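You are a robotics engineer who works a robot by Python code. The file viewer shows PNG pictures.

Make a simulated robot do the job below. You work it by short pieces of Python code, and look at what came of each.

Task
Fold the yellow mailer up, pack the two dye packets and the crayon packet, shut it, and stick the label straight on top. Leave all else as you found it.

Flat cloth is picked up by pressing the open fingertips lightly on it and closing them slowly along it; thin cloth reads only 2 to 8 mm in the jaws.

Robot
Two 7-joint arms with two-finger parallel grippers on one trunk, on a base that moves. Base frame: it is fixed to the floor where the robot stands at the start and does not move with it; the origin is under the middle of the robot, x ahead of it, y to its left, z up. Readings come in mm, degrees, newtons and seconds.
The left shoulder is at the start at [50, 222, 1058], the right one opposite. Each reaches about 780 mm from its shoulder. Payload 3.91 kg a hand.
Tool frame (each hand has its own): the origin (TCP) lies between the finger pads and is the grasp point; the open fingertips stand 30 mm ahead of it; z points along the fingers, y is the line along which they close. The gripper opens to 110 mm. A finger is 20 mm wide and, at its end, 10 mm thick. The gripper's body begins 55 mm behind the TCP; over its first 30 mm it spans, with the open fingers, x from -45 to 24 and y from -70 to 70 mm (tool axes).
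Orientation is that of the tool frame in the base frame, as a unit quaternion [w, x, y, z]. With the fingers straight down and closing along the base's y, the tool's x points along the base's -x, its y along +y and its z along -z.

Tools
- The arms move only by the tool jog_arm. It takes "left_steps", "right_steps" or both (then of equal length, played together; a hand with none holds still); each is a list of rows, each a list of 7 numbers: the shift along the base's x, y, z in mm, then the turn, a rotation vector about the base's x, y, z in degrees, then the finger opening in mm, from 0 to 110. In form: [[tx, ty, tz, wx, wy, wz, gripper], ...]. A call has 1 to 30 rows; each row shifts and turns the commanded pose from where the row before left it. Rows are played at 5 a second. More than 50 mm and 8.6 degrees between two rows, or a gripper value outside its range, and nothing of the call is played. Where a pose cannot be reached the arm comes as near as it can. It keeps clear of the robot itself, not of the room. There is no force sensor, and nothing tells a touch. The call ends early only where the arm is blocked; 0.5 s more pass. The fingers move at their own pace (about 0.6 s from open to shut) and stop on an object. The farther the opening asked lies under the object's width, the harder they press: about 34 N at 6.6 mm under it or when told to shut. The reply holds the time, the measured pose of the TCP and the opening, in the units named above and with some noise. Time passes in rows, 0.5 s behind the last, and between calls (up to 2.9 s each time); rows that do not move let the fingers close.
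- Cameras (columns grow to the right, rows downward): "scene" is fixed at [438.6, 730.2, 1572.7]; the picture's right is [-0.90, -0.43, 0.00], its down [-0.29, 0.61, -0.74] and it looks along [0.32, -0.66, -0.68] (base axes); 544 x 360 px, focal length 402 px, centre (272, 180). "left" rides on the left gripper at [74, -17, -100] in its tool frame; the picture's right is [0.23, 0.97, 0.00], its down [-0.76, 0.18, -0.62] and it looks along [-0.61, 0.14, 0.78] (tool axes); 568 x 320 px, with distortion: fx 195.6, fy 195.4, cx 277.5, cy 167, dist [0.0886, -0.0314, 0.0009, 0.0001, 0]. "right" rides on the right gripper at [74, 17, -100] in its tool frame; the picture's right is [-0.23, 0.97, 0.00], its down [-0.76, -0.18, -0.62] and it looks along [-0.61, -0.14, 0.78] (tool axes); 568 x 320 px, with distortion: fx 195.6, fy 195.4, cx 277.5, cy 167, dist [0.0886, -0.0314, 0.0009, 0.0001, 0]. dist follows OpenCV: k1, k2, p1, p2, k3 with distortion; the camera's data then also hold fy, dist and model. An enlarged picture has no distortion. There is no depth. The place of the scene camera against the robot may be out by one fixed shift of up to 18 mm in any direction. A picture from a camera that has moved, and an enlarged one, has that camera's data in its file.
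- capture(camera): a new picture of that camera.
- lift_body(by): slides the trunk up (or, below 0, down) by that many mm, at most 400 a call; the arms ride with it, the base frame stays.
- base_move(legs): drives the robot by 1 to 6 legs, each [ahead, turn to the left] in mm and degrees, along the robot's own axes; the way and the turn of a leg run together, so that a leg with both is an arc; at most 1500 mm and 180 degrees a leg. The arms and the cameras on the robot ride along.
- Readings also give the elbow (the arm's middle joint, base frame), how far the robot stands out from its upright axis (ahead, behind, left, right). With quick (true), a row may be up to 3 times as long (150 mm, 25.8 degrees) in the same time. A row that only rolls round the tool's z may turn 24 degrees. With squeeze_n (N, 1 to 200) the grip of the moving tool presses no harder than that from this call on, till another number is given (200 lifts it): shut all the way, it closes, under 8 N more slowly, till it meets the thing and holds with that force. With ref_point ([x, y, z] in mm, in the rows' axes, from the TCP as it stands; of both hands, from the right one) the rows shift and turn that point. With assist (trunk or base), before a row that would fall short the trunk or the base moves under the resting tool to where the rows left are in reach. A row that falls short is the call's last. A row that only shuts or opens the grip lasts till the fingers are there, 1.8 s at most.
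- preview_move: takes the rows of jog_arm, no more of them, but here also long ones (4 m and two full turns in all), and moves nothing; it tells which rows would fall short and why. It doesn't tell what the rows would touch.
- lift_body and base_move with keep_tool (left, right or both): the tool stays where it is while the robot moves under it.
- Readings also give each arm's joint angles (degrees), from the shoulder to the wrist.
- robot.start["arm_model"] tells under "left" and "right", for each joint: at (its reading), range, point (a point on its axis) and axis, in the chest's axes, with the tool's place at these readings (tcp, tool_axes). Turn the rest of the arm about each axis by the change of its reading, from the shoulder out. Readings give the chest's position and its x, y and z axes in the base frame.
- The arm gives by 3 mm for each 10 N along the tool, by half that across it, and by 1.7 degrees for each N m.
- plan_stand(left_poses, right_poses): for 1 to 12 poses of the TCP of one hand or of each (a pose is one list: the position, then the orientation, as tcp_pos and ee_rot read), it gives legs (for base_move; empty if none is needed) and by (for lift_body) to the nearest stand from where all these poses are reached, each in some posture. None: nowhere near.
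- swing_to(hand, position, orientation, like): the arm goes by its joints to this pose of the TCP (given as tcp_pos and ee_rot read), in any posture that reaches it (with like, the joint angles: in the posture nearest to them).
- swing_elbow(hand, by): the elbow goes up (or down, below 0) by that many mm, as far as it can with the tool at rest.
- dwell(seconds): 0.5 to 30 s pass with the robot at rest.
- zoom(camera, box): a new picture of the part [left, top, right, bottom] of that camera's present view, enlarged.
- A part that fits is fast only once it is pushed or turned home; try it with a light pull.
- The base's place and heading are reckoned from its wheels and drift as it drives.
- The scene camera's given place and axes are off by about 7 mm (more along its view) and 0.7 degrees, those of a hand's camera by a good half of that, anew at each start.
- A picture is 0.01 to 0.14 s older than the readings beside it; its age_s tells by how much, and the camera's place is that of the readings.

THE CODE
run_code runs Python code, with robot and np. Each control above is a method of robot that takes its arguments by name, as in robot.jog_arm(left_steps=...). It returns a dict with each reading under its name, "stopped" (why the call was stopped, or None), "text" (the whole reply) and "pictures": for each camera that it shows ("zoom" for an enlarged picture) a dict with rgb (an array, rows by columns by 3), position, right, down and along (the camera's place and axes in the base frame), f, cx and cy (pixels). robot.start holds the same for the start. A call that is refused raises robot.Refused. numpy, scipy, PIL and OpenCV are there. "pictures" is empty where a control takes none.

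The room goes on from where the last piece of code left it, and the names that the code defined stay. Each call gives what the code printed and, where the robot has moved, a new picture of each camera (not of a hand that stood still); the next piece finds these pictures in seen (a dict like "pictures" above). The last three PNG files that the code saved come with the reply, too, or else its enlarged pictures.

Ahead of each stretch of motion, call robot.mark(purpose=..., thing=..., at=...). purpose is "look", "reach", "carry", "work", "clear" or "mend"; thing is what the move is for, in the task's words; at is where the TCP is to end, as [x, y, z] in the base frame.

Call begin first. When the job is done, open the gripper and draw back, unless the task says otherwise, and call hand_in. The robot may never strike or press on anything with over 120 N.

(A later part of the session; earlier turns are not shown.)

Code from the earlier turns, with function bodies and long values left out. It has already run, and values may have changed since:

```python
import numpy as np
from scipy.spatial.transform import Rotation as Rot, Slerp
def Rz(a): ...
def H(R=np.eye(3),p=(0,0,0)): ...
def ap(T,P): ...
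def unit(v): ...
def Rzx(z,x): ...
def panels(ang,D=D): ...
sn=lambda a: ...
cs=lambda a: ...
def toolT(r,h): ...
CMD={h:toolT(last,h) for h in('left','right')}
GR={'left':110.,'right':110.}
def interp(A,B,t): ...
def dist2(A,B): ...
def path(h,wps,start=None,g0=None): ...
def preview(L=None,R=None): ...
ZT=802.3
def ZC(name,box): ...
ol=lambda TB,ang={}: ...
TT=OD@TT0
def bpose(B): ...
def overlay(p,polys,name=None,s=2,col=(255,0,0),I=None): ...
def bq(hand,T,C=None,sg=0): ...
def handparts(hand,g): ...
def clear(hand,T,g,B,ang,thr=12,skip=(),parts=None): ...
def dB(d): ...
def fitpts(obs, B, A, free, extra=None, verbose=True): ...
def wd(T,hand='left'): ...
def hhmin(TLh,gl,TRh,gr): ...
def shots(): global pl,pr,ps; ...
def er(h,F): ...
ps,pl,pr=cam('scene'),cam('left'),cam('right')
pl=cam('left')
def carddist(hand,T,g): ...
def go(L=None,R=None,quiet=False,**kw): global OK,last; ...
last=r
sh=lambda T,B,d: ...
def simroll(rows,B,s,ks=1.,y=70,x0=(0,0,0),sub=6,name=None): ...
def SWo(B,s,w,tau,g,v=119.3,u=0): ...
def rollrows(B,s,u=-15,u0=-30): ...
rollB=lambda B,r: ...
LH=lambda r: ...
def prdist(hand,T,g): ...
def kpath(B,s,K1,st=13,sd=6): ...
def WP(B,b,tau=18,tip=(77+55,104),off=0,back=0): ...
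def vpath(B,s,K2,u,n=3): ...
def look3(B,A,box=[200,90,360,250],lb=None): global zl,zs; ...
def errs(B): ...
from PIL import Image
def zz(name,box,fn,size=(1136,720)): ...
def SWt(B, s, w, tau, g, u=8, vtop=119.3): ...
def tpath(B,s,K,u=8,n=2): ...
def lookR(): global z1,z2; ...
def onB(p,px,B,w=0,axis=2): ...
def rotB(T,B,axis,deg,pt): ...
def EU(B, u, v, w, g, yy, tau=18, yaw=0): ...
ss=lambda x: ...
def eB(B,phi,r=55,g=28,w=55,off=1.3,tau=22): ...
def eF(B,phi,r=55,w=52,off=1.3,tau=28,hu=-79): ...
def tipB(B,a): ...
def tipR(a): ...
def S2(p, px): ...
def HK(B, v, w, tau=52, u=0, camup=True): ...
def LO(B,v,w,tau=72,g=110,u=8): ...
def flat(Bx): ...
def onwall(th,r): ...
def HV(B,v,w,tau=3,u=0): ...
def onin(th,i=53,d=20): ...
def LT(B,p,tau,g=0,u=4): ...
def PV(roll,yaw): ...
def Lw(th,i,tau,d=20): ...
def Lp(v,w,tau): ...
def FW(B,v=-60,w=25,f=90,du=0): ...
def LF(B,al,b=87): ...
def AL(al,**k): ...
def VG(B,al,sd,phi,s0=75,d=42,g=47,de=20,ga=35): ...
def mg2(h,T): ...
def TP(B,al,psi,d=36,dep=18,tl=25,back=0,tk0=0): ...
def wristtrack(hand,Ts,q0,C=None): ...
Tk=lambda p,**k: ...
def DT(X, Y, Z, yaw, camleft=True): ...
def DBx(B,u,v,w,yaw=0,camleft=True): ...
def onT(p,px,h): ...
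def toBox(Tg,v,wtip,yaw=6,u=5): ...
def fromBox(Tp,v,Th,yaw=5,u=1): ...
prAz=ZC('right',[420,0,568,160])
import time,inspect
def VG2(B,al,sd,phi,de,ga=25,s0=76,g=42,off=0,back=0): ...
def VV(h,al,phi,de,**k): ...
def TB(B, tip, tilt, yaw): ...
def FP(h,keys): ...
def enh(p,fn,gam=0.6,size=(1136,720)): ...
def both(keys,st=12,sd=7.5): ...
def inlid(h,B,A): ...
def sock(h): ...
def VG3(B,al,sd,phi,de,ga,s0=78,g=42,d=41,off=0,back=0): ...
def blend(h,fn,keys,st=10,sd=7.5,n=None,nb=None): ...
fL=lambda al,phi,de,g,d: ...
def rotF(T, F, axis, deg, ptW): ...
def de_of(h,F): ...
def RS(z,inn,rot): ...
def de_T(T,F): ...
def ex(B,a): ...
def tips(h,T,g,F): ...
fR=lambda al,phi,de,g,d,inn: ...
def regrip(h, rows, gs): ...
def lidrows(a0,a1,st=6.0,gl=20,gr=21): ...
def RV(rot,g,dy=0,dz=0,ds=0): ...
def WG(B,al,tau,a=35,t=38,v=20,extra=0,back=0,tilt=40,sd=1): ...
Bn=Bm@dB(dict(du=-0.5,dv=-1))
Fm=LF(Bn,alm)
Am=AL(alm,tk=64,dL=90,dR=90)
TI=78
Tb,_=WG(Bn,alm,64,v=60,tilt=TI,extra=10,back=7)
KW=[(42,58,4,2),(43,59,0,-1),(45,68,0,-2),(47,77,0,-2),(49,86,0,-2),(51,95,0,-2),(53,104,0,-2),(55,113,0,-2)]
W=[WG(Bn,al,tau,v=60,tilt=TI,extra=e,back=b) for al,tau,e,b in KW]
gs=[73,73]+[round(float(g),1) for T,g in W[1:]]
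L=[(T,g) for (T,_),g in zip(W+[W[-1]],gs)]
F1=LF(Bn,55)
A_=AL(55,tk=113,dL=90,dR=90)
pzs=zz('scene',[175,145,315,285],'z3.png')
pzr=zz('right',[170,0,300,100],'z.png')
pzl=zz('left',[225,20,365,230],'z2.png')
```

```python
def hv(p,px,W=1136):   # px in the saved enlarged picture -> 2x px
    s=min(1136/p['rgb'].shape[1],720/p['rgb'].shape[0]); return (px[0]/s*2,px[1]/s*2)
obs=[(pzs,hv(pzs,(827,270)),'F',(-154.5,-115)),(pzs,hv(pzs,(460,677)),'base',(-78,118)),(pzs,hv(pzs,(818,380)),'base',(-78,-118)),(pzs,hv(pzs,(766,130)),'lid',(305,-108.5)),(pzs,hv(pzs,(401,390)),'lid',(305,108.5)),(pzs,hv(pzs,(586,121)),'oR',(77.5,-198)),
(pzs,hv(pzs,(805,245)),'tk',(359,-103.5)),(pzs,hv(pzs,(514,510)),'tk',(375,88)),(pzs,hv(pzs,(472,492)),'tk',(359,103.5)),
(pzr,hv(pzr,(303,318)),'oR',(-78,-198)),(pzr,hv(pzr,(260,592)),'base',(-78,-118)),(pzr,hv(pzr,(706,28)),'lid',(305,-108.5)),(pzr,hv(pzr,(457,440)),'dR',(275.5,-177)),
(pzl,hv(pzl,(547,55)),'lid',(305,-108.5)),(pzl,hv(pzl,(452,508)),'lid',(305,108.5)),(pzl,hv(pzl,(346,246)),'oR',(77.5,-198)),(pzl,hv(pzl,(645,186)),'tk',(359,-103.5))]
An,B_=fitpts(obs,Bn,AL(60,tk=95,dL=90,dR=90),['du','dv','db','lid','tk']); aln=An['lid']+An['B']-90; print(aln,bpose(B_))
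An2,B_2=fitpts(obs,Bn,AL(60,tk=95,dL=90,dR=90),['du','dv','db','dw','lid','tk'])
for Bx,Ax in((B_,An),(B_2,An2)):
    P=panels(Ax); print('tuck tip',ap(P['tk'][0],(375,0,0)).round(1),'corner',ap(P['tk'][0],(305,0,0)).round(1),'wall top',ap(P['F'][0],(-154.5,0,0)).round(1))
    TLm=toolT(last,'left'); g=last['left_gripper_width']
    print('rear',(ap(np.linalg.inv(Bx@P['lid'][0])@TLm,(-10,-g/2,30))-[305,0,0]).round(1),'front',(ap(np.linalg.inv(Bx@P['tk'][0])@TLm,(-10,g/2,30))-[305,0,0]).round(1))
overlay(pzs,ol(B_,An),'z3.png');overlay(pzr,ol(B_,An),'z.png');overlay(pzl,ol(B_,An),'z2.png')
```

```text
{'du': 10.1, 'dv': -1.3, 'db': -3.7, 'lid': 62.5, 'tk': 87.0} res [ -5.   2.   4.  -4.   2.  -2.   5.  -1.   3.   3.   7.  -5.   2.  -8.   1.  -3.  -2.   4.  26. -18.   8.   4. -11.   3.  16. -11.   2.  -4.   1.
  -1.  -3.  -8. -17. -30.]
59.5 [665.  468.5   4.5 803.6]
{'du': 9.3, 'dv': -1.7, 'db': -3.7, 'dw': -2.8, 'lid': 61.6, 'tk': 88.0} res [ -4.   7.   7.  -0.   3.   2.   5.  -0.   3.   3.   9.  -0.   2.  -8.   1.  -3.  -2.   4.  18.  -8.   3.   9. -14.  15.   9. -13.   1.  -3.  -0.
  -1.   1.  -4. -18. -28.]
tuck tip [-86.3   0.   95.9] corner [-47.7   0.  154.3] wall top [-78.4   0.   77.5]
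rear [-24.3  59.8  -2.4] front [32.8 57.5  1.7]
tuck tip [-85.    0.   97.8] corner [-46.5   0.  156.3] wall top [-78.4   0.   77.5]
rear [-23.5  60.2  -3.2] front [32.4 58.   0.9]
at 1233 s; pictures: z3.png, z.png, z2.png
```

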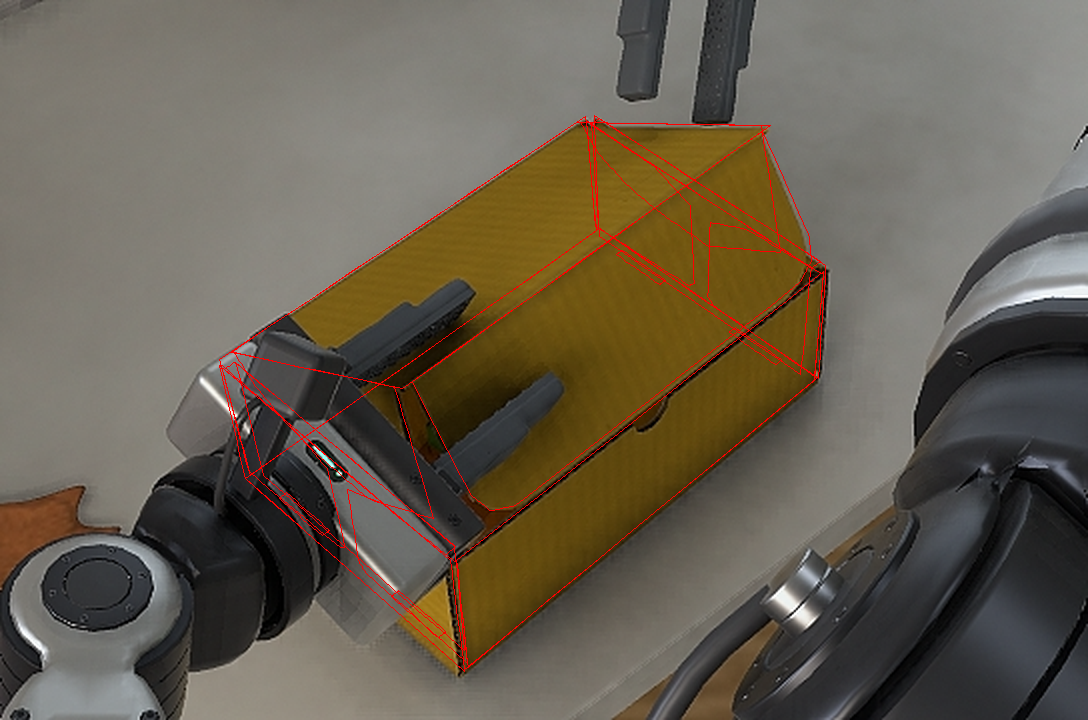

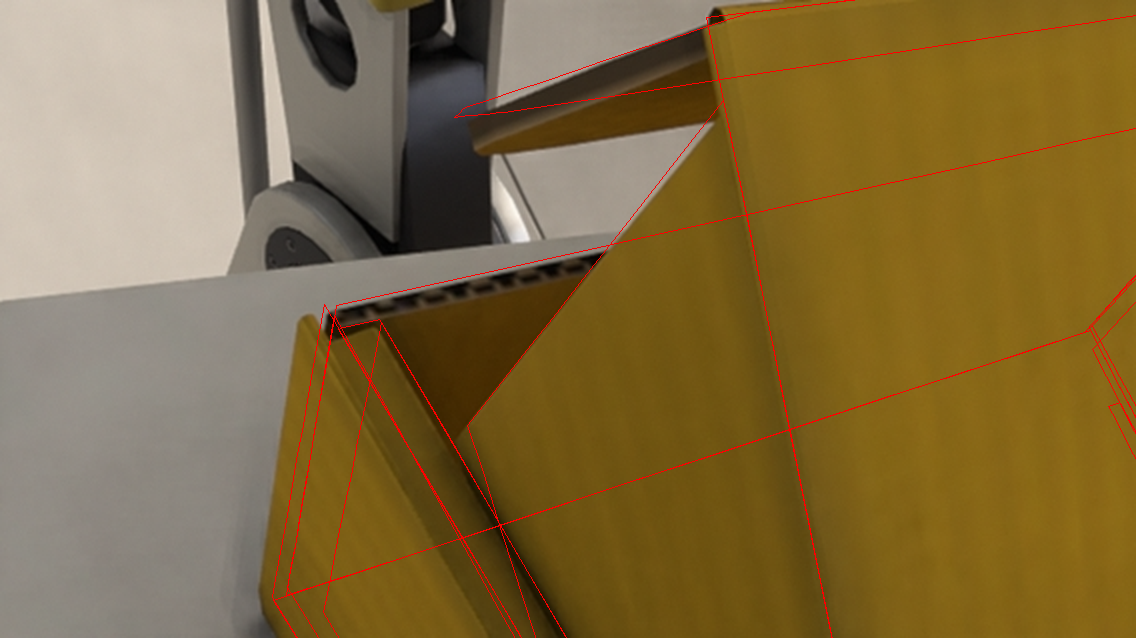

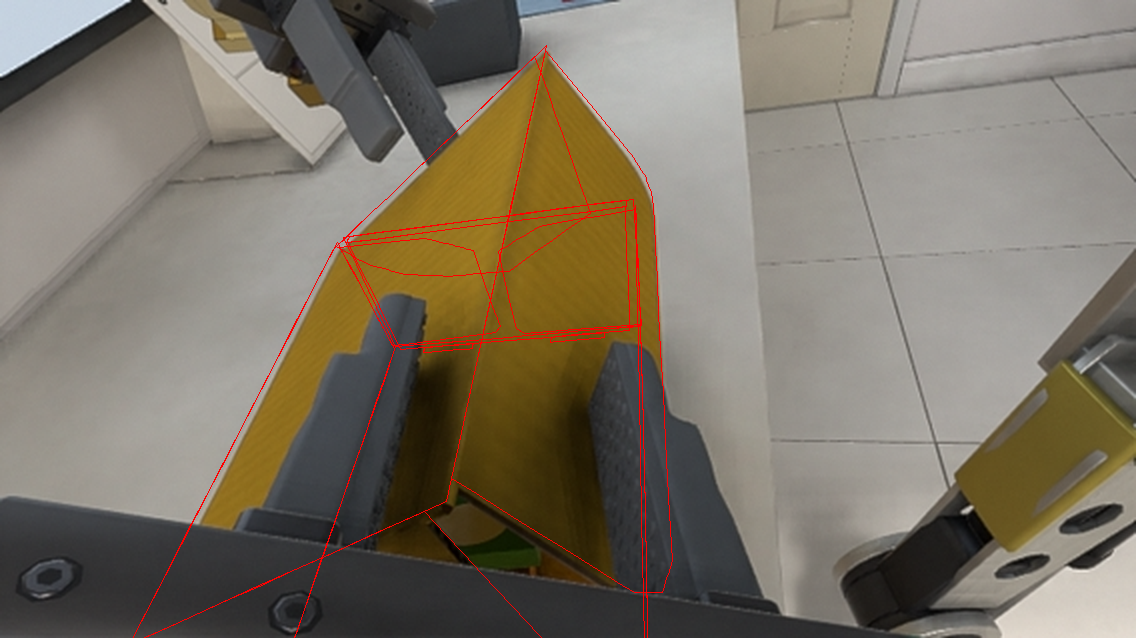

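```python
Bn=B_@dB(dict(du=-0.5)); Bi=np.linalg.inv(Bn); aln=59.3; An=AL(aln,tk=90,dL=90,dR=90)
TR0=CMD['right']; M0=Bi@TR0; print(ap(M0,(0,0,30)).round(),M0[:3,:3].round(2))
def backstop(v,w,u,R):
    T=H(R,np.array([100,v,w])-30*R[:,2]); Q=ap(T,np.concatenate([handparts('right',0)[k] for k in('f+','f-')])); Q=Q[Q[:,2]<80]
    T[0,3]+=u-Q[:,0].min(); return Bn@T
Rb=Rz(-10)@M0[:3,:3]
for v in(0,20,35):
    T=backstop(v,55,80.5,Rb); print(v,ap(Bi@T,(0,0,30)).round(),(Bi@T)[:3,2].round(2),bq('right',T,sg=-1),round(wd(T,'right')),round(carddist('right',T,0)),clear('right',T,0,Bn,An,14))
Tst=backstop(25,55,80.5,Rb)
R=path('right',[(sh(interp(TR0,Tst,0.45),Bn,[32,0,22]),12,35),(sh(Tst,Bn,[12,-4,6]),0,35),(Tst,0,7)])
for T,g in R: print(ap(Bi@T,(0,0,30)).round(),round(g),clear('right',T,g,Bn,An,12),round(carddist('right',T,g)),round(hhmin(CMD['left'],43,T,g)))
preview(None,R)
```

```text
[  21. -119.  119.] [[-0.8  0.3 -0.5]
 [-0.1  0.7  0.7]
 [ 0.6  0.6 -0.6]]
0 [93. -0. 55.] [-0.3  0.8 -0.6] (32, [59, 33, -80, 57, 131, -70, 33]) 534 229 [('f+', 'B', 5), ('f+', 'lid', 12), ('f-', 'B', 1), ('f-', 'lid', 11), ('body', 'B', 0), ('body', 'eBR', 2), ('body', 'oR', 2), ('body', 'sR', 1), ('body', 'iR', 2), ('body', 'lid', 0), ('body', 'dR', 0)]
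20 [93. 20. 55.] [-0.3  0.8 -0.6] (34, [60, 30, -79, 56, 130, -69, 35]) 536 246 [('f+', 'B', 5), ('f+', 'lid', 12), ('f-', 'B', 1), ('f-', 'lid', 11), ('body', 'B', 0), ('body', 'eBR', 13), ('body', 'oR', 14), ('body', 'sR', 11), ('body', 'iR', 12), ('body', 'lid', 0), ('body', 'dR', 7)]
35 [93. 35. 55.] [-0.3  0.8 -0.6] (35, [60, 28, -79, 55, 129, -68, 36]) 538 259 [('f+', 'B', 5), ('f+', 'lid', 12), ('f-', 'B', 1), ('f-', 'lid', 11), ('body', 'B', 0), ('body', 'lid', 0)]
[ 43. -97. 117.] 29 [('f-', 'lid', 1), ('f-', 'dR', 1)] 206 152
[ 64. -75. 114.] 21 [('f-', 'lid', 7)] 206 146
[ 86. -54. 112.] 12 [] 209 144
[ 92. -29.  95.] 8 [('f-', 'B', 10), ('f-', 'lid', 10)] 219 137
[99. -4. 78.] 4 [('f-', 'B', 4), ('f-', 'lid', 5)] 231 137
[105.  21.  61.] 0 [('body', 'B', 3), ('body', 'lid', 3)] 244 143
[99. 23. 58.] 0 [('f+', 'B', 11), ('f-', 'B', 6), ('body', 'B', 1), ('body', 'lid', 1)] 247 139
[93. 25. 55.] 0 [('f+', 'B', 5), ('f-', 'B', 1), ('f-', 'lid', 11), ('body', 'B', 0), ('body', 'lid', 0), ('body', 'dR', 10)] 250 134
preview 8 rows: every row is in reach
at 1233 s; pictures: scene
```

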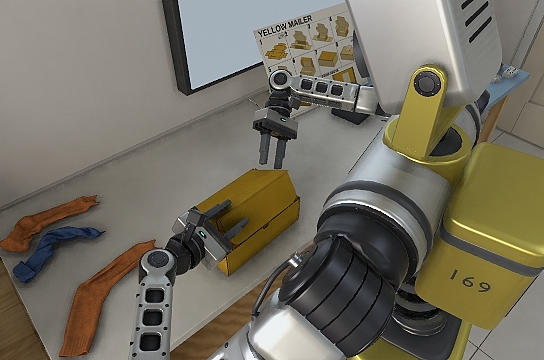

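```python
for f in[(-0.45,0.6,-0.66),(-0.4,0.5,-0.77),(-0.5,0.65,-0.57)]:
    f=unit(np.array(f)); x=unit(np.array([-1.,0,0])+f[0]*f); Rb=Rzx(f,x)
    T=backstop(25,55,80.5,Rb); print(f.round(2),ap(Bi@T,(0,0,30)).round(),bq('right',T,sg=-1),round(wd(T,'right')),round(carddist('right',T,0)),clear('right',T,0,Bn,An,25),round(dist2(TR0,T)[1]))
f=unit(np.array((-0.45,0.58,-0.68))); Rb=Rzx(f,unit(np.array([-1.,0,0])+f[0]*f)); Tst=backstop(25,55,80.5,Rb)
R=path('right',[(sh(interp(TR0,Tst,0.25),Bn,[28,-12,30]),22,28),(sh(interp(TR0,Tst,0.65),Bn,[45,0,28]),0,38),(sh(Tst,Bn,[12,-4,6]),0,35),(Tst,0,7)])
for T,g in R: print(ap(Bi@T,(0,0,30)).round(),round(g),clear('right',T,g,Bn,An,12),round(carddist('right',T,g)),round(hhmin(CMD['left'],43,T,g)))
preview(None,R)
```

```text
[-0.5  0.6 -0.7] [89. 25. 55.] (33, [67, 23, -90, 48, 130, -76, 12]) 551 279 [('f+', 'B', 0), ('f+', 'lid', 7), ('f-', 'B', 0), ('f-', 'lid', 11)] 20
[-0.4  0.5 -0.8] [90. 25. 55.] (34, [74, 23, -99, 55, 129, -70, 22]) 538 313 [('f+', 'B', 0), ('f+', 'lid', 6), ('f-', 'B', 0), ('f-', 'lid', 9), ('body', 'B', 24), ('body', 'lid', 24)] 21
[-0.5  0.7 -0.6] [89. 25. 55.] (26, [66, 19, -90, 38, 138, -82, 1]) 567 260 [('f+', 'B', 0), ('f+', 'lid', 8), ('f-', 'B', 0), ('f-', 'lid', 13)] 21
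[  44. -107.  126.] 30 [] 205 160
[ 66. -95. 133.] 22 [] 205 161
[ 81. -72. 124.] 15 [] 213 151
[ 96. -48. 115.] 7 [] 224 146
[110. -25. 105.] 0 [] 239 146
[106.  -2.  83.] 0 [] 258 138
[101.  21.  61.] 0 [('f+', 'B', 12)] 279 137
[95. 23. 58.] 0 [('f+', 'B', 6), ('f+', 'lid', 10), ('f-', 'B', 6)] 282 133
[89. 25. 55.] 0 [('f+', 'B', 0), ('f+', 'lid', 7), ('f-', 'B', 0), ('f-', 'lid', 11)] 285 129
preview 9 rows: every row is in reach
at 1233 s; pictures: scene
```

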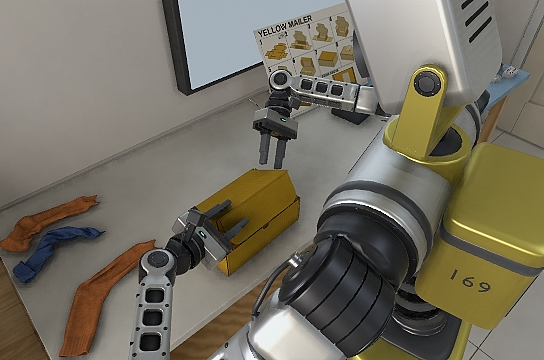

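```python
robot.mark(purpose='reach',thing='rear wall of the yellow mailer',at=Tst[:3,3].round().tolist())
go(None,R,quiet=True); print(er('right',Bn))
fW=lambda al,tau,a,t:WG(Bn,al,tau,a=a,t=t,v=59,tilt=TI)
T_,g_=fW(aln,90,24,33); print('model opening',g_,GR['left'],(np.linalg.inv(T_)@CMD['left'])[:3,3].round(1),np.degrees(Rot.from_matrix((np.linalg.inv(T_)@CMD['left'])[:3,:3]).as_rotvec()).round(1))
shots(); overlay(ps,ol(Bn,An),'s.png');overlay(pl,ol(Bn,An),'l.png');overlay(pr,ol(Bn,An),'r.png')
```

```text
(array([ 2.8, -1.9,  0.8]), array([-0.1, -0.3, -0.2]), 0.0)
model opening 42.6213561492358 42.5 [-0.7  0.7  1.1] [ 3.7 -1.5  1.2]
at 1235 s; pictures: scene, right, s.png, l.png, r.png
```

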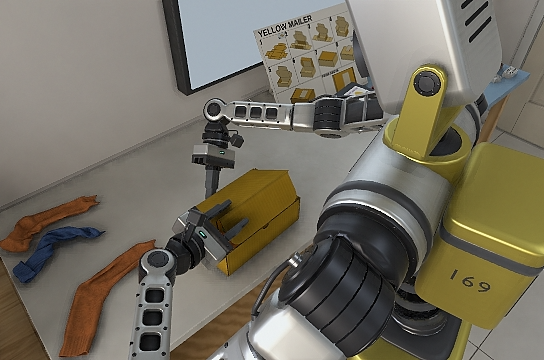

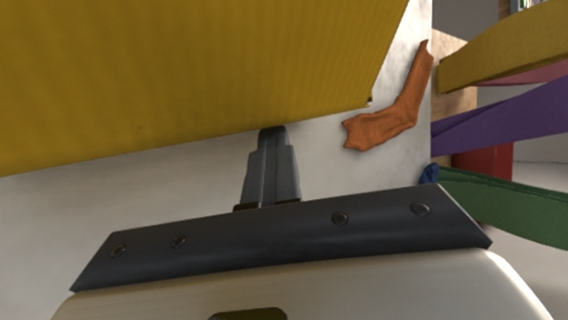

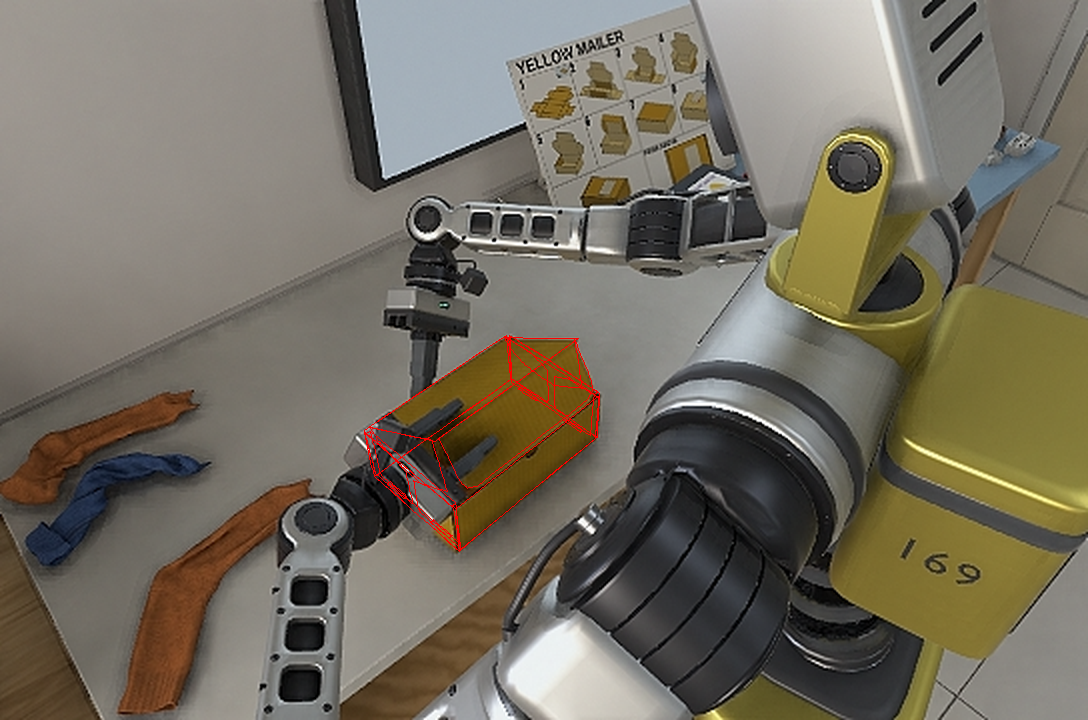

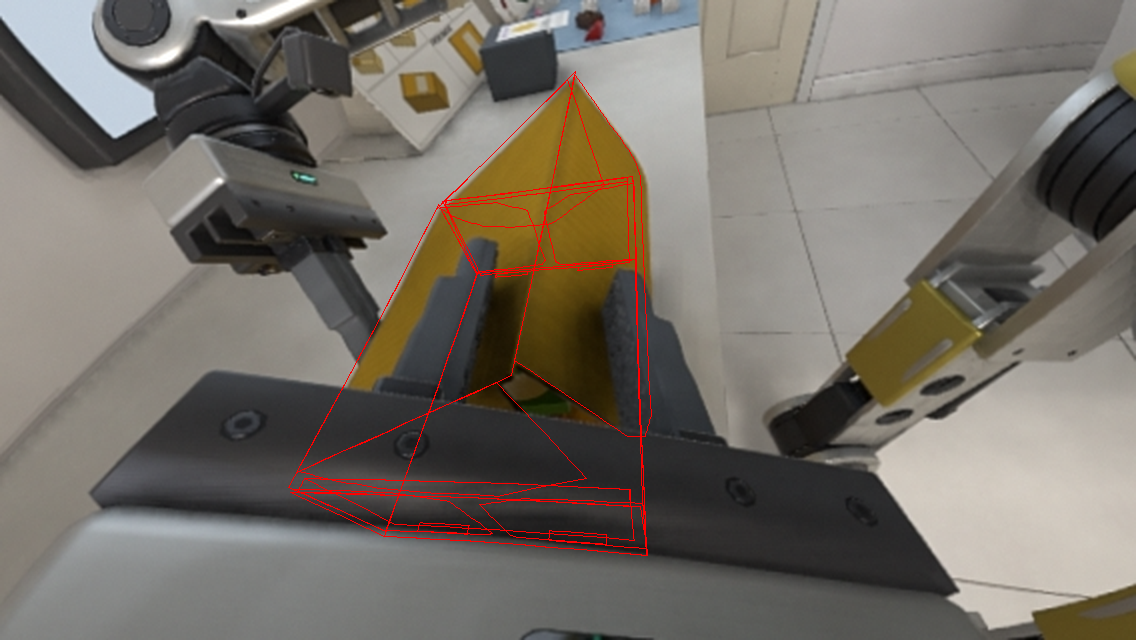

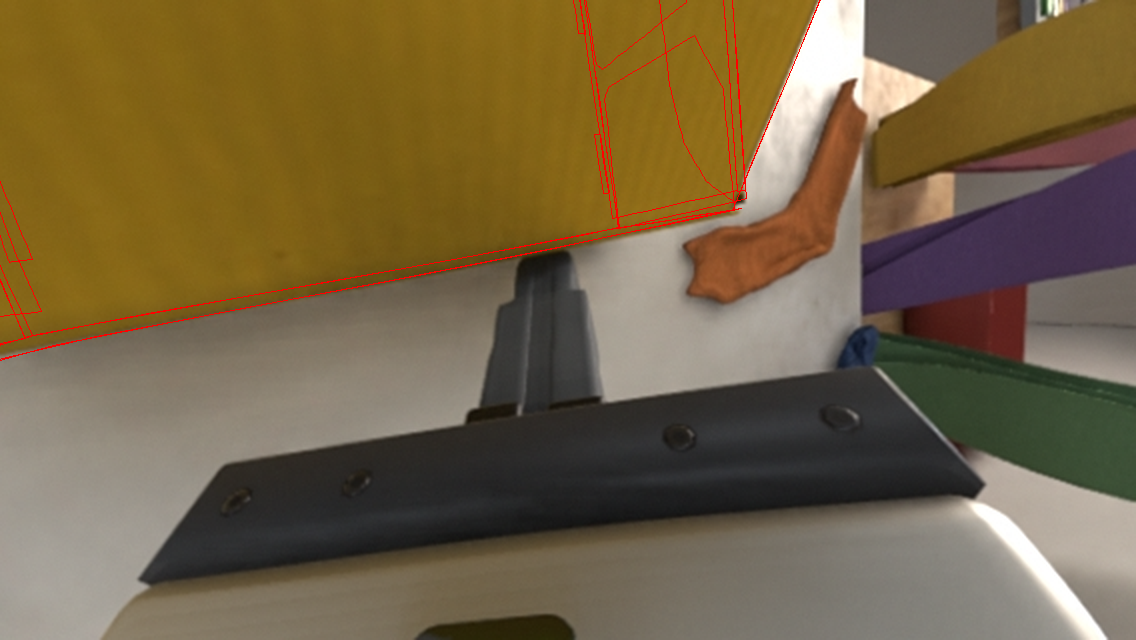

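```python
E=np.linalg.inv(fW(aln,90,24,33)[0])@CMD['left']
def fWE(al,tau,a=24,t=33): 
    T,g=fW(al,tau,a,t); return T@E,round(float(g),1)
W=[fWE(aln-0.3,103),fWE(aln-0.6,116)]
L=[(W[0][0],42.5),(W[1][0],W[0][1]),(W[1][0],W[1][1])]; print([g for T,g in L])
robot.mark(purpose='work',thing='tuck flap of the yellow mailer',at=L[-1][0][:3,3].round().tolist())
go(L,quiet=True); print(er('left',Bn),er('right',Bn))
shots(); A_=AL(aln-0.6,tk=116,dL=90,dR=90)
pzs=ZC('scene',[175,145,315,285]); pzl=ZC('left',[225,20,365,230])
overlay(pzs,ol(Bn,A_),'z3.png');overlay(pzl,ol(Bn,A_),'z2.png')
```

```text
[42.5, 38.2, 33.3]
Traceback (most recent call last):
  File "code518", line 7, in <module>
    go(L,quiet=True); print(er('left',Bn),er('right',Bn))
    ~~^^^^^^^^^^^^^^
  File "code331", line 8, in go
    r=robot.jog_arm(**a,**kw); last=r; LOG.append(r)
Refused: row 2 steps farther than a row can; nothing moved
at 1235 s; pictures: scene
```

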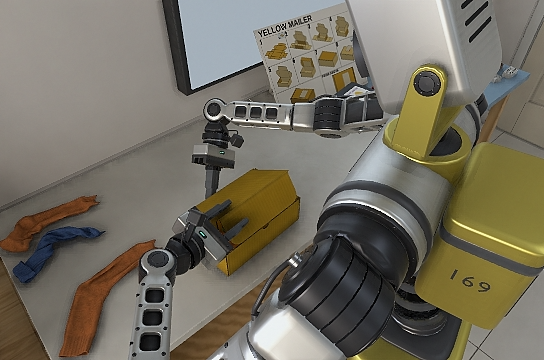

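```python
W=[fWE(aln-0.2,99),fWE(aln-0.4,107.7),fWE(aln-0.6,116)]
L=[(W[0][0],42.5),(W[1][0],39.4),(W[2][0],36.3),(W[2][0],33.2)]; print([g for T,g in W])
robot.mark(purpose='work',thing='tuck flap of the yellow mailer',at=L[-1][0][:3,3].round().tolist())
go(L,quiet=True); print(er('left',Bn),er('right',Bn))
shots(); A_=AL(aln-0.6,tk=116,dL=90,dR=90)
pzs=ZC('scene',[175,145,315,285]); pzl=ZC('left',[225,20,365,230])
overlay(pzs,ol(Bn,A_),'z3.png');overlay(pzl,ol(Bn,A_),'z2.png')
```

```text
[39.6, 36.5, 33.3]
(array([-2.3, -0.5,  1.4]), array([-0.3,  0.2, -0.3]), 33.4) (array([ 2.7, -1.7,  0.7]), array([-0.1, -0.4, -0.3]), 0.0)
at 1237 s; pictures: scene, left, r.png, z3.png, z2.png
```

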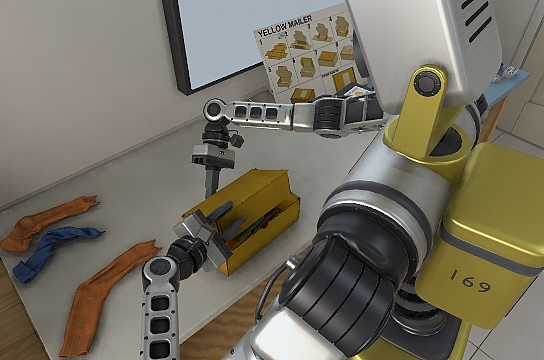

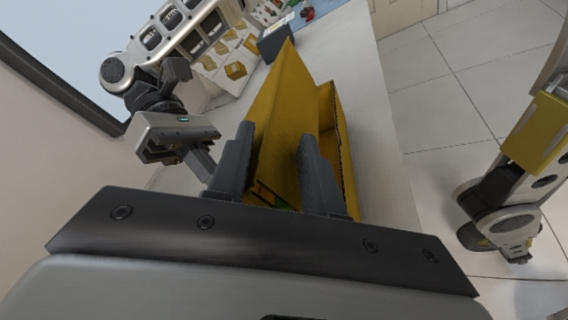

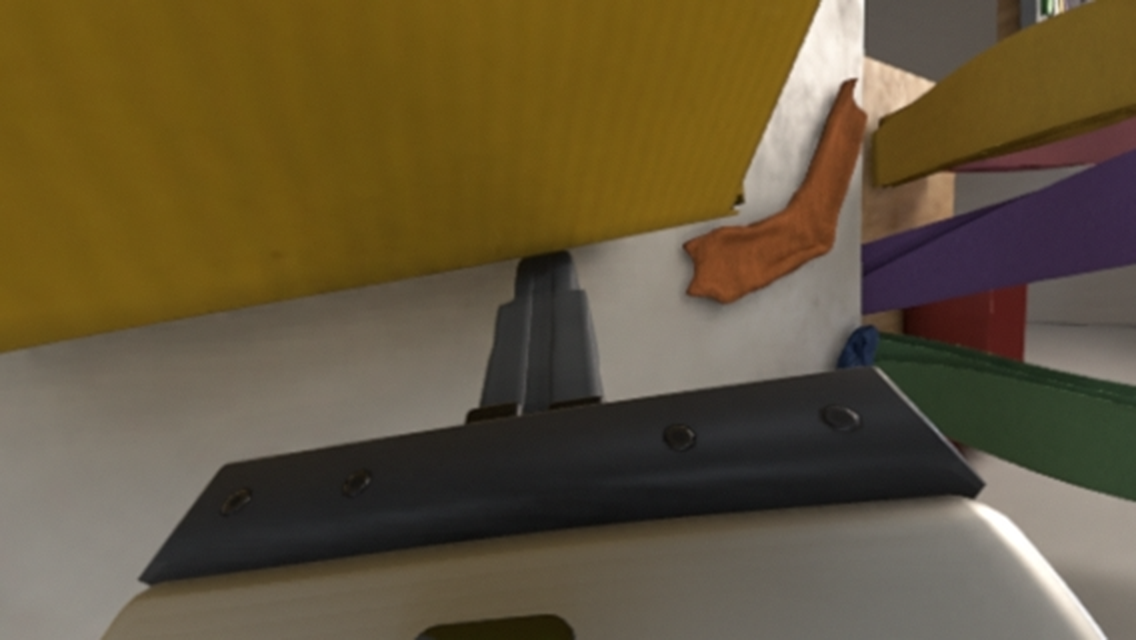

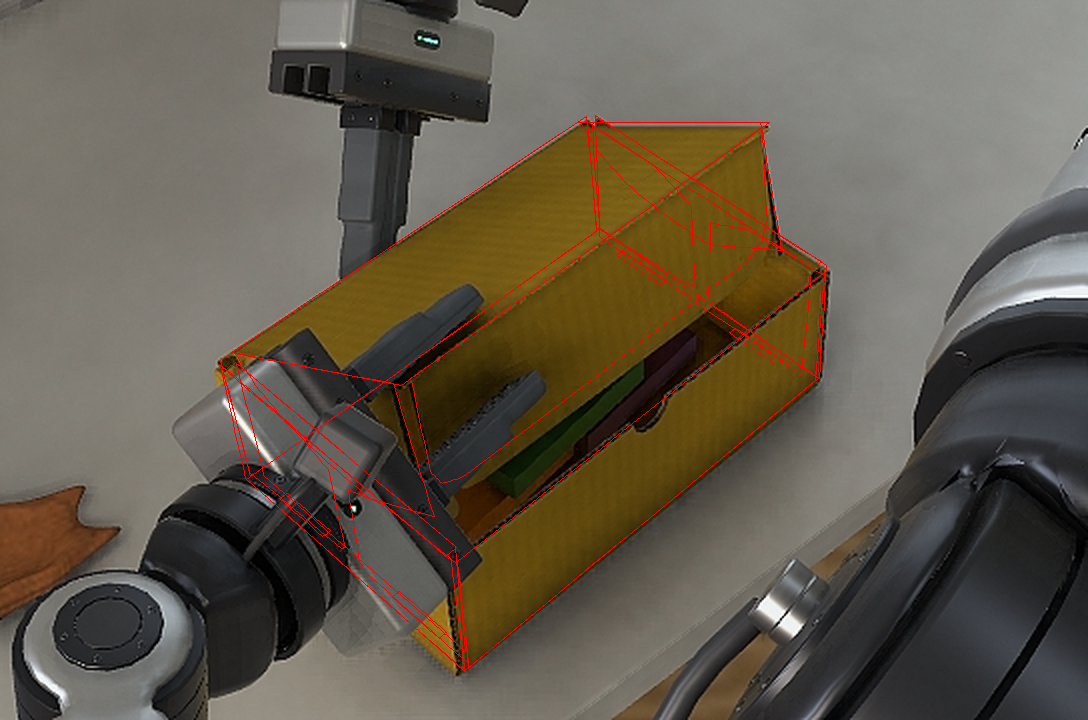

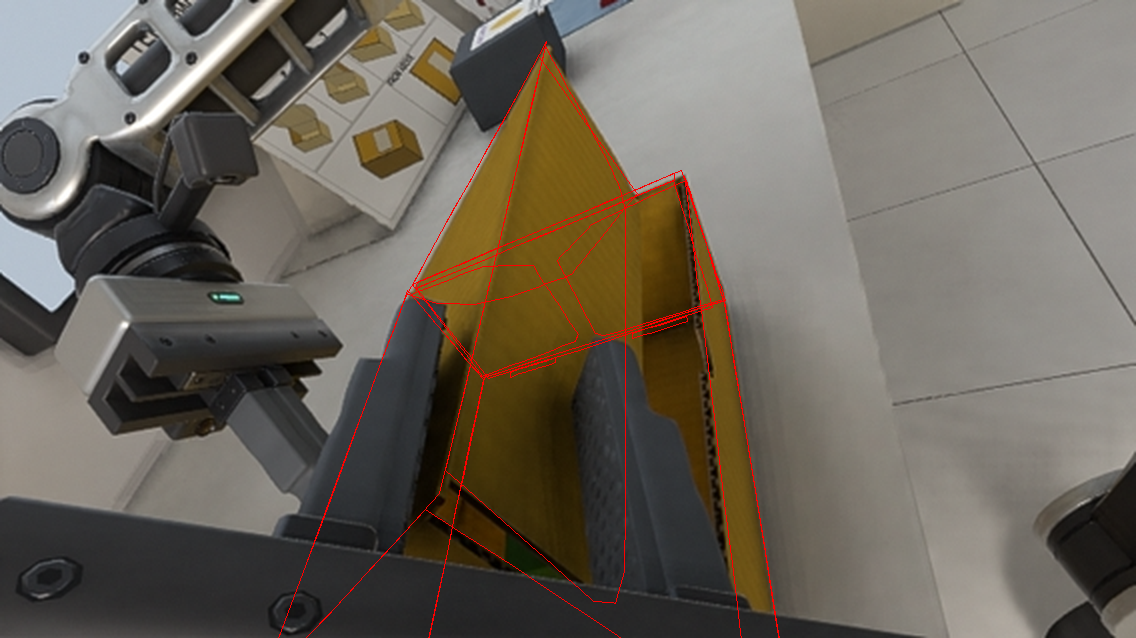

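```python
W=[fWE(al,tau) for al,tau in((62,116),(65.5,116),(68.5,116))]
L1=[(T,33.2) for T,g in W]
for (T,g),al in zip(L1,(62,65.5,68.5)): print(clear('left',T,g,Bn,AL(al,tk=110,dL=90,dR=90),12,skip=('lid','tk')))
T1=L1[-1][0]; M1=Bi@T1; rc=ap(M1,(-10,-33.2/2,30)); c1=M1[:3,1]; roll1=np.degrees(np.arctan2(-c1[2],-c1[0])); print(rc.round(1),c1.round(2),roll1)
pl0=ap(np.linalg.inv(Bi@LF(Bn,68.5)),rc); print('on lid',pl0.round(1))
def PD(al,roll,g,tilt=12,dz=0):
    P=ap(Bi@LF(Bn,al),pl0)+[0,0,dz]; c=np.array([-cs(roll),0,-sn(roll)]); up_=np.array([-sn(roll),0,cs(roll)]); f=np.array([0,-1.,0])*cs(tilt)-up_*sn(tilt); x=np.cross(c,f)
    return Bn@H(Rzx(f,x),P+c*g/2+x*10-f*30)
print(dist2(PD(68.5,roll1,33.2),T1))
K2=[(68.7,roll1-16,37),(69,roll1-32,42),(70,roll1-44,50),(73.5,10,50),(78,8,50),(82.5,8,50),(86.5,8,50),(89,8,50)]
L2=[(PD(*k),k[2]) for k in K2]
prev=T1
for (T,g),k in zip(L2,K2): print(k,np.round(dist2(prev,T),1),ap(Bi@T,(-10,-g/2,30)).round(1),clear('left',T,g,Bn,AL(k[0],tk=max(90,178-k[0]-6),dL=90,dR=90),9,skip=('lid','tk'))); prev=T
```

```text
[('f+', 'dL', 12), ('f-', 'dL', 3)]
[('f+', 'dL', 12), ('f-', 'dL', 3)]
[('f+', 'dL', 12), ('f-', 'dL', 3)]
[-33.6  59.5 126. ] [-0.6 -0.1 -0.8] 51.78186122357719
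on lid [279.6  59.5  -2.2]
(np.float64(2.252349649002045), np.float64(3.705243114519179))
(68.7, np.float64(35.78186122357719), 37) [ 5.9 16.4] [-33.7  59.5 125.6] [('f-', 'dL', 8)]
(69, np.float64(19.781861223577188), 42) [ 5.3 16. ] [-34.   59.5 125. ] []
(70, np.float64(7.781861223577188), 50) [ 3.6 12. ] [-34.8  59.5 122.9] []
(73.5, 10, 50) [8.7 2.2] [-37.3  59.5 115.8] []
(78, 8, 50) [8.7 2. ] [-39.8  59.5 106.4] []
(82.5, 8, 50) [9.7 0. ] [-41.7  59.5  96.8] []
(86.5, 8, 50) [8.7 0. ] [-42.6  59.5  88.2] []
(89, 8, 50) [5.4 0. ] [-42.9  59.5  82.8] []
at 1237 s; pictures: none, as the robot has not moved
```

```python
robot.mark(purpose='work',thing='lid of the yellow mailer',at=L1[-1][0][:3,3].round().tolist())
go(L1,quiet=True); print(er('left',Bn),er('right',Bn))
A_=AL(68.5,tk=110,dL=90,dR=90)
zz('scene',[175,145,315,285],'z3.png'); pzl=ZC('left',[225,20,365,230]); overlay(pzl,ol(Bn,A_),'z2.png')
```

```text
(array([-3.5,  0.4,  1.8]), array([ 0.1, -0.1, -0.3]), 33.8) (array([ 2.5, -1.7,  0.6]), array([-0.1, -0.4, -0.3]), 0.0)
at 1238 s; pictures: scene, left, z3.png, z2.png
```

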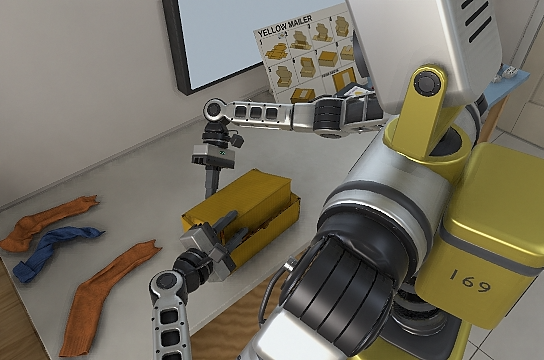

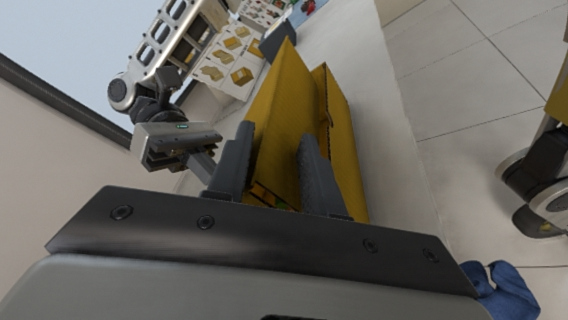

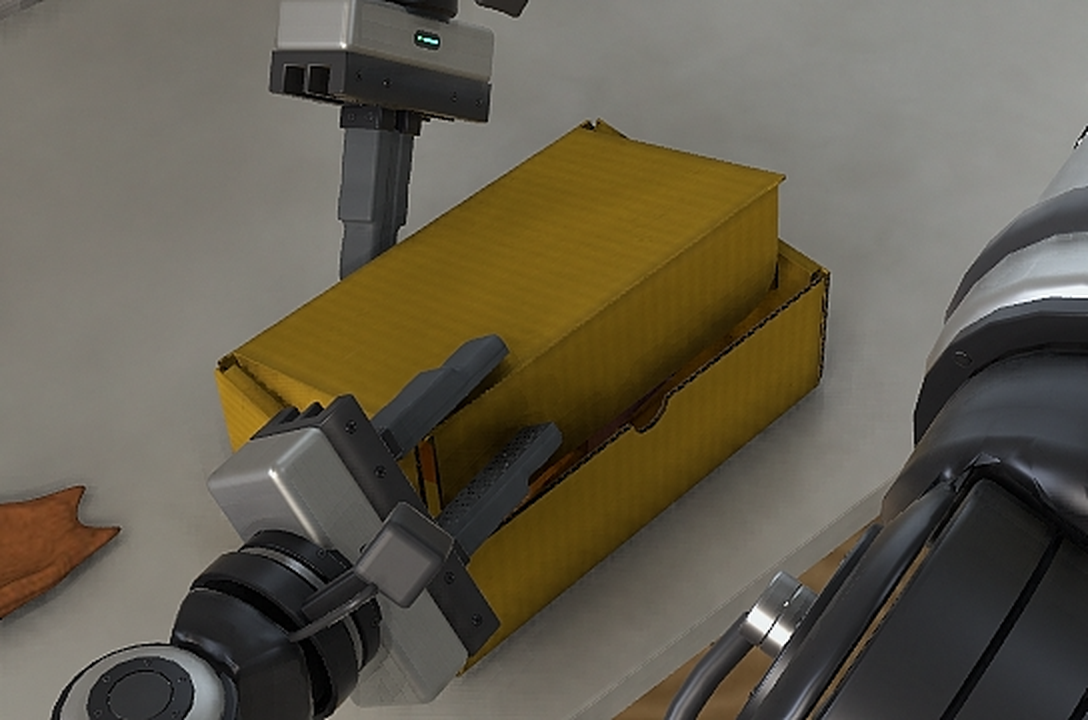

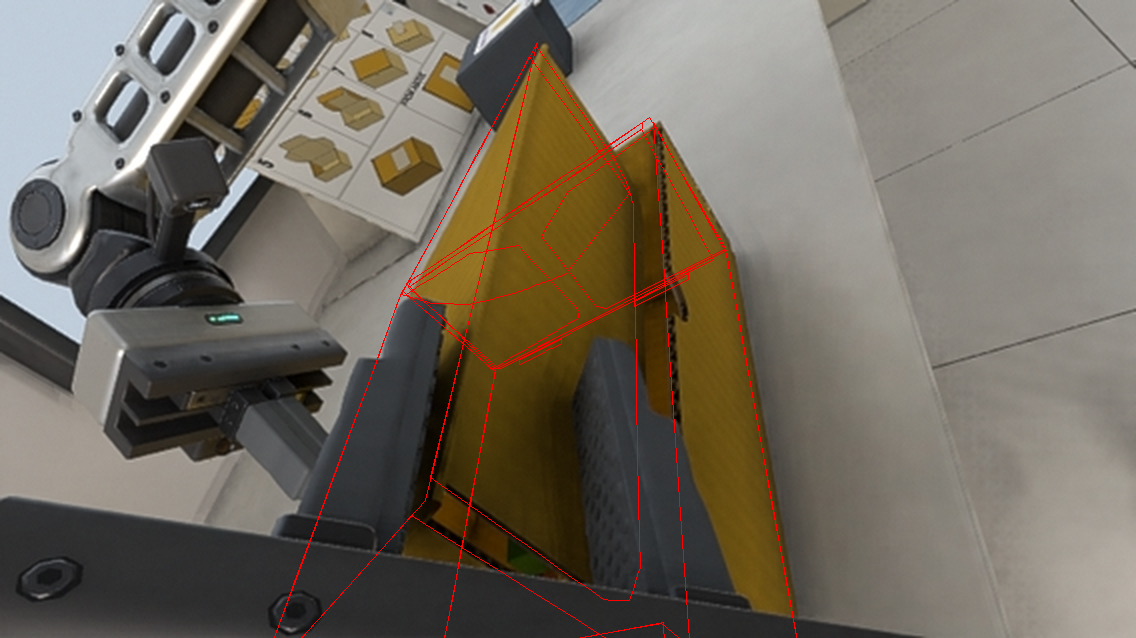

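```python
K2=[(69,roll1-7,33.2),(69.5,roll1-15,37),(70,roll1-23,41),(70.5,roll1-31,45),(71.5,roll1-39,50),(75,9,50),(79,8,50),(83,8,50),(86.5,8,50),(89.5,8,50),(91,8,50)]
Ts=[PD(*k) for k in K2]; gs=[33.2]+[k[2] for k in K2[:-1]]
L2=list(zip(Ts,gs)); print([round(dist2(a,b)[1],1) for a,b in zip([CMD['left']]+Ts[:-1],Ts)],ap(Bi@Ts[-1],(-10,-25,30)))
for (T,g),k in zip(L2,K2): 
    c=clear('left',T,g,Bn,AL(k[0],tk=max(90,178-k[0]-6),dL=90,dR=90),7,skip=('lid','tk','dL'))
    if c: print(k,c)
robot.mark(purpose='work',thing='lid of the yellow mailer',at=Ts[-1][:3,3].round().tolist())
go(L2,quiet=True); print(er('left',Bn),er('right',Bn),ap(Bi@toolT(last,'left'),(-10,-25,30)))
A_=AL(90,tk=90,dL=90,dR=90)
zz('scene',[175,145,315,285],'z3.png'); pzl=zz('left',[200,20,400,230],'z2.png')
```

```text
[np.float64(7.9), np.float64(8.0), np.float64(8.0), np.float64(8.0), np.float64(8.0), np.float64(3.8), np.float64(1.0), np.float64(0.0), np.float64(0.0), np.float64(0.0), np.float64(0.0)] [-43.   59.5  78.5]
(array([-1.4, -0.5, -0.5]), array([-0., -0.,  0.]), 49.4) (array([ 1.1, -2.5,  1.3]), array([ 0. , -0.2, -0. ]), 0.0) [-44.4  59.   78. ]
at 1241 s; pictures: scene, left, z3.png, z2.png
```

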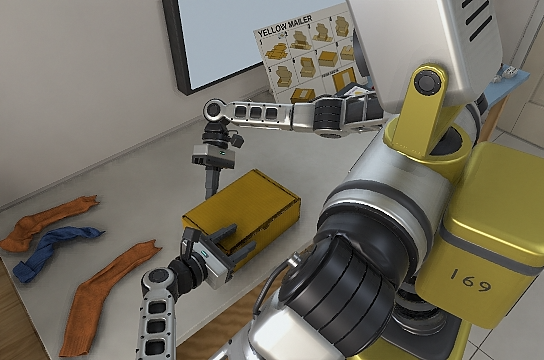

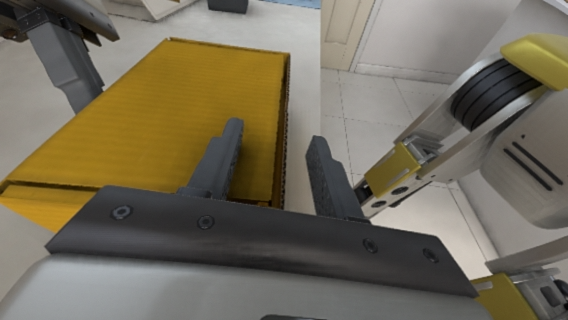

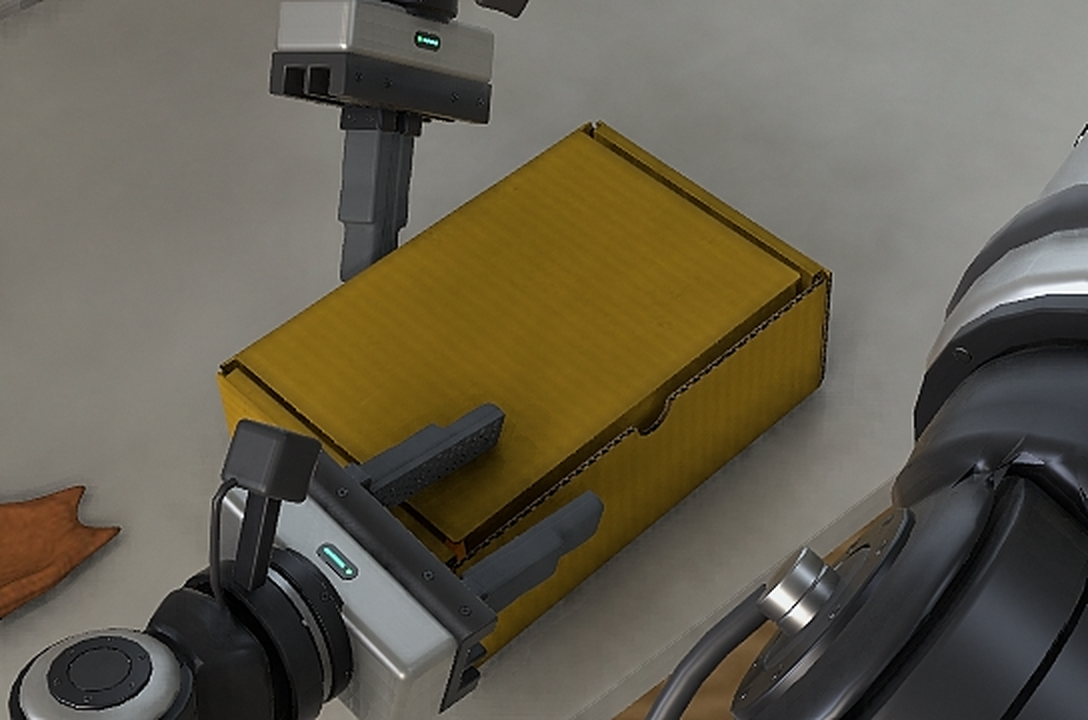

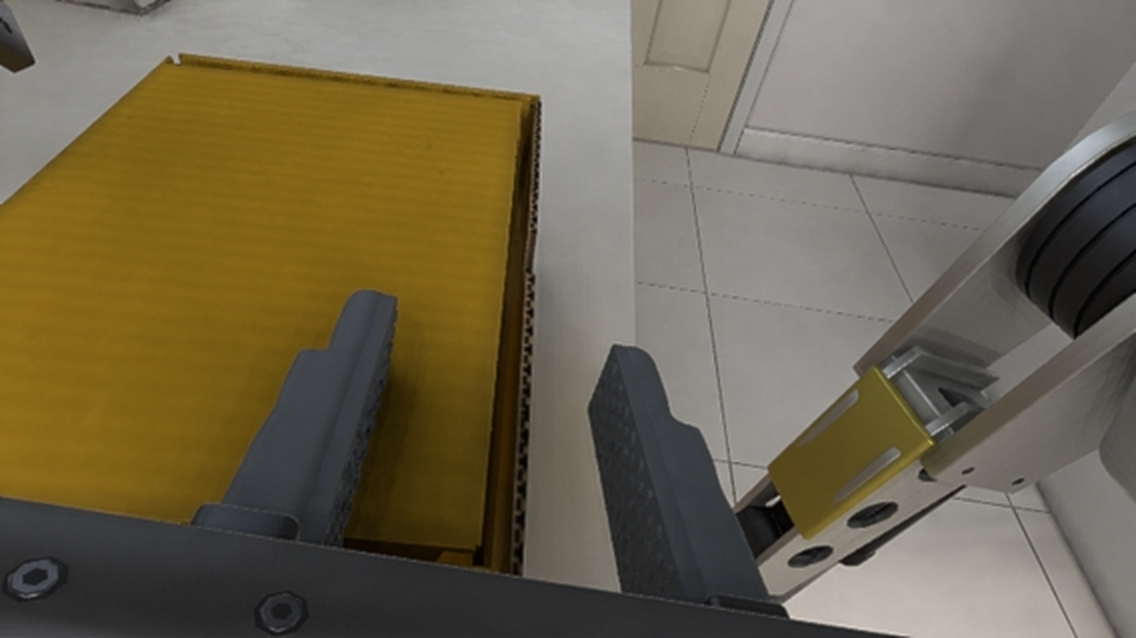

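```python
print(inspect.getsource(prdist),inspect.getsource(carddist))
def LP(X,Y,Z,yaw,pitch=0,camleft=True):   # fingers level along table direction yaw, closing upright; X,Y,Z = point between the fingertips
    f=np.array([cs(yaw)*cs(pitch),sn(yaw)*cs(pitch),-sn(pitch)]); x=np.array([-sn(yaw),cs(yaw),0])*(1 if camleft else -1)
    return TT@H(Rzx(f,x),np.array([X,Y,Z])-30*f)
bx,by,byaw,_=bpose(Bn)
for cl in(True,False):
    for dy in(-20,0,15):
        Tp_=LP(744,-152,878,7+dy,0,cl); Tq=LP(bx-42,by-3,ZT+98,byaw+dy,8,cl)
        print(cl,dy,'pick',bq('right',Tp_,sg=-1),bq('right',Tp_,sg=1),round(wd(Tp_,'right')),'\n      place',bq('right',Tq,sg=-1),bq('right',Tq,sg=1),round(wd(Tq,'right')))
print(last['right_joint angles'])
zz('left',[190,0,270,20],'z.png'); zz('scene',[320,70,390,135],'z2.png')
Image.fromarray(prAz['rgb']).resize((1136,640)).save('z3.png')
```

```text
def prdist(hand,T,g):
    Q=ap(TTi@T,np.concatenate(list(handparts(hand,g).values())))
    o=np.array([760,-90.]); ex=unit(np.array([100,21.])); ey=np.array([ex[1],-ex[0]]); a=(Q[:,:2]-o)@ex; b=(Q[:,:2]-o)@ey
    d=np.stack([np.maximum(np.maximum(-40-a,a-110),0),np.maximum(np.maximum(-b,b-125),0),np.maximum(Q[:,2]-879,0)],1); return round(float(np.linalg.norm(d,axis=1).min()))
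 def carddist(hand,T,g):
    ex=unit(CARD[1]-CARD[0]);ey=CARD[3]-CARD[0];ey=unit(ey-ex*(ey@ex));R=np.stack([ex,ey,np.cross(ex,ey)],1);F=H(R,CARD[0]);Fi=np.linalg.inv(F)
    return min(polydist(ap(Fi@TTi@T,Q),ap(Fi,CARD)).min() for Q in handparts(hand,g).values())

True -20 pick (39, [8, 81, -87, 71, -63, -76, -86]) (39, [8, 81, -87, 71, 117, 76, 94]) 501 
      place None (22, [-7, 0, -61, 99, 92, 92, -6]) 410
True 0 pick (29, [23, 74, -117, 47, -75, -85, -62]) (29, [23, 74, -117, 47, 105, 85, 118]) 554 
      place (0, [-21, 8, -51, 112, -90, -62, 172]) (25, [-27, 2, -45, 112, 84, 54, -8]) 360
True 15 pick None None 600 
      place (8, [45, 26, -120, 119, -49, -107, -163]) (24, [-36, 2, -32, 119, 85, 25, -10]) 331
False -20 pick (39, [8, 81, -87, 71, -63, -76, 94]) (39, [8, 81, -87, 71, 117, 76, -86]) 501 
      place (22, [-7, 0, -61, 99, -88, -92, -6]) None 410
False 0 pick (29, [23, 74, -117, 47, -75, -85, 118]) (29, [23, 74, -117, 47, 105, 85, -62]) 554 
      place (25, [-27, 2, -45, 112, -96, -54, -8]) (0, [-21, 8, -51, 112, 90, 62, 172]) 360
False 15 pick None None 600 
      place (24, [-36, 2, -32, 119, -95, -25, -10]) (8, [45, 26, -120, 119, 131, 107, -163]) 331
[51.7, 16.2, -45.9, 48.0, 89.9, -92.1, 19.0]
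at 1241 s; pictures: z.png, z2.png, z3.png
```

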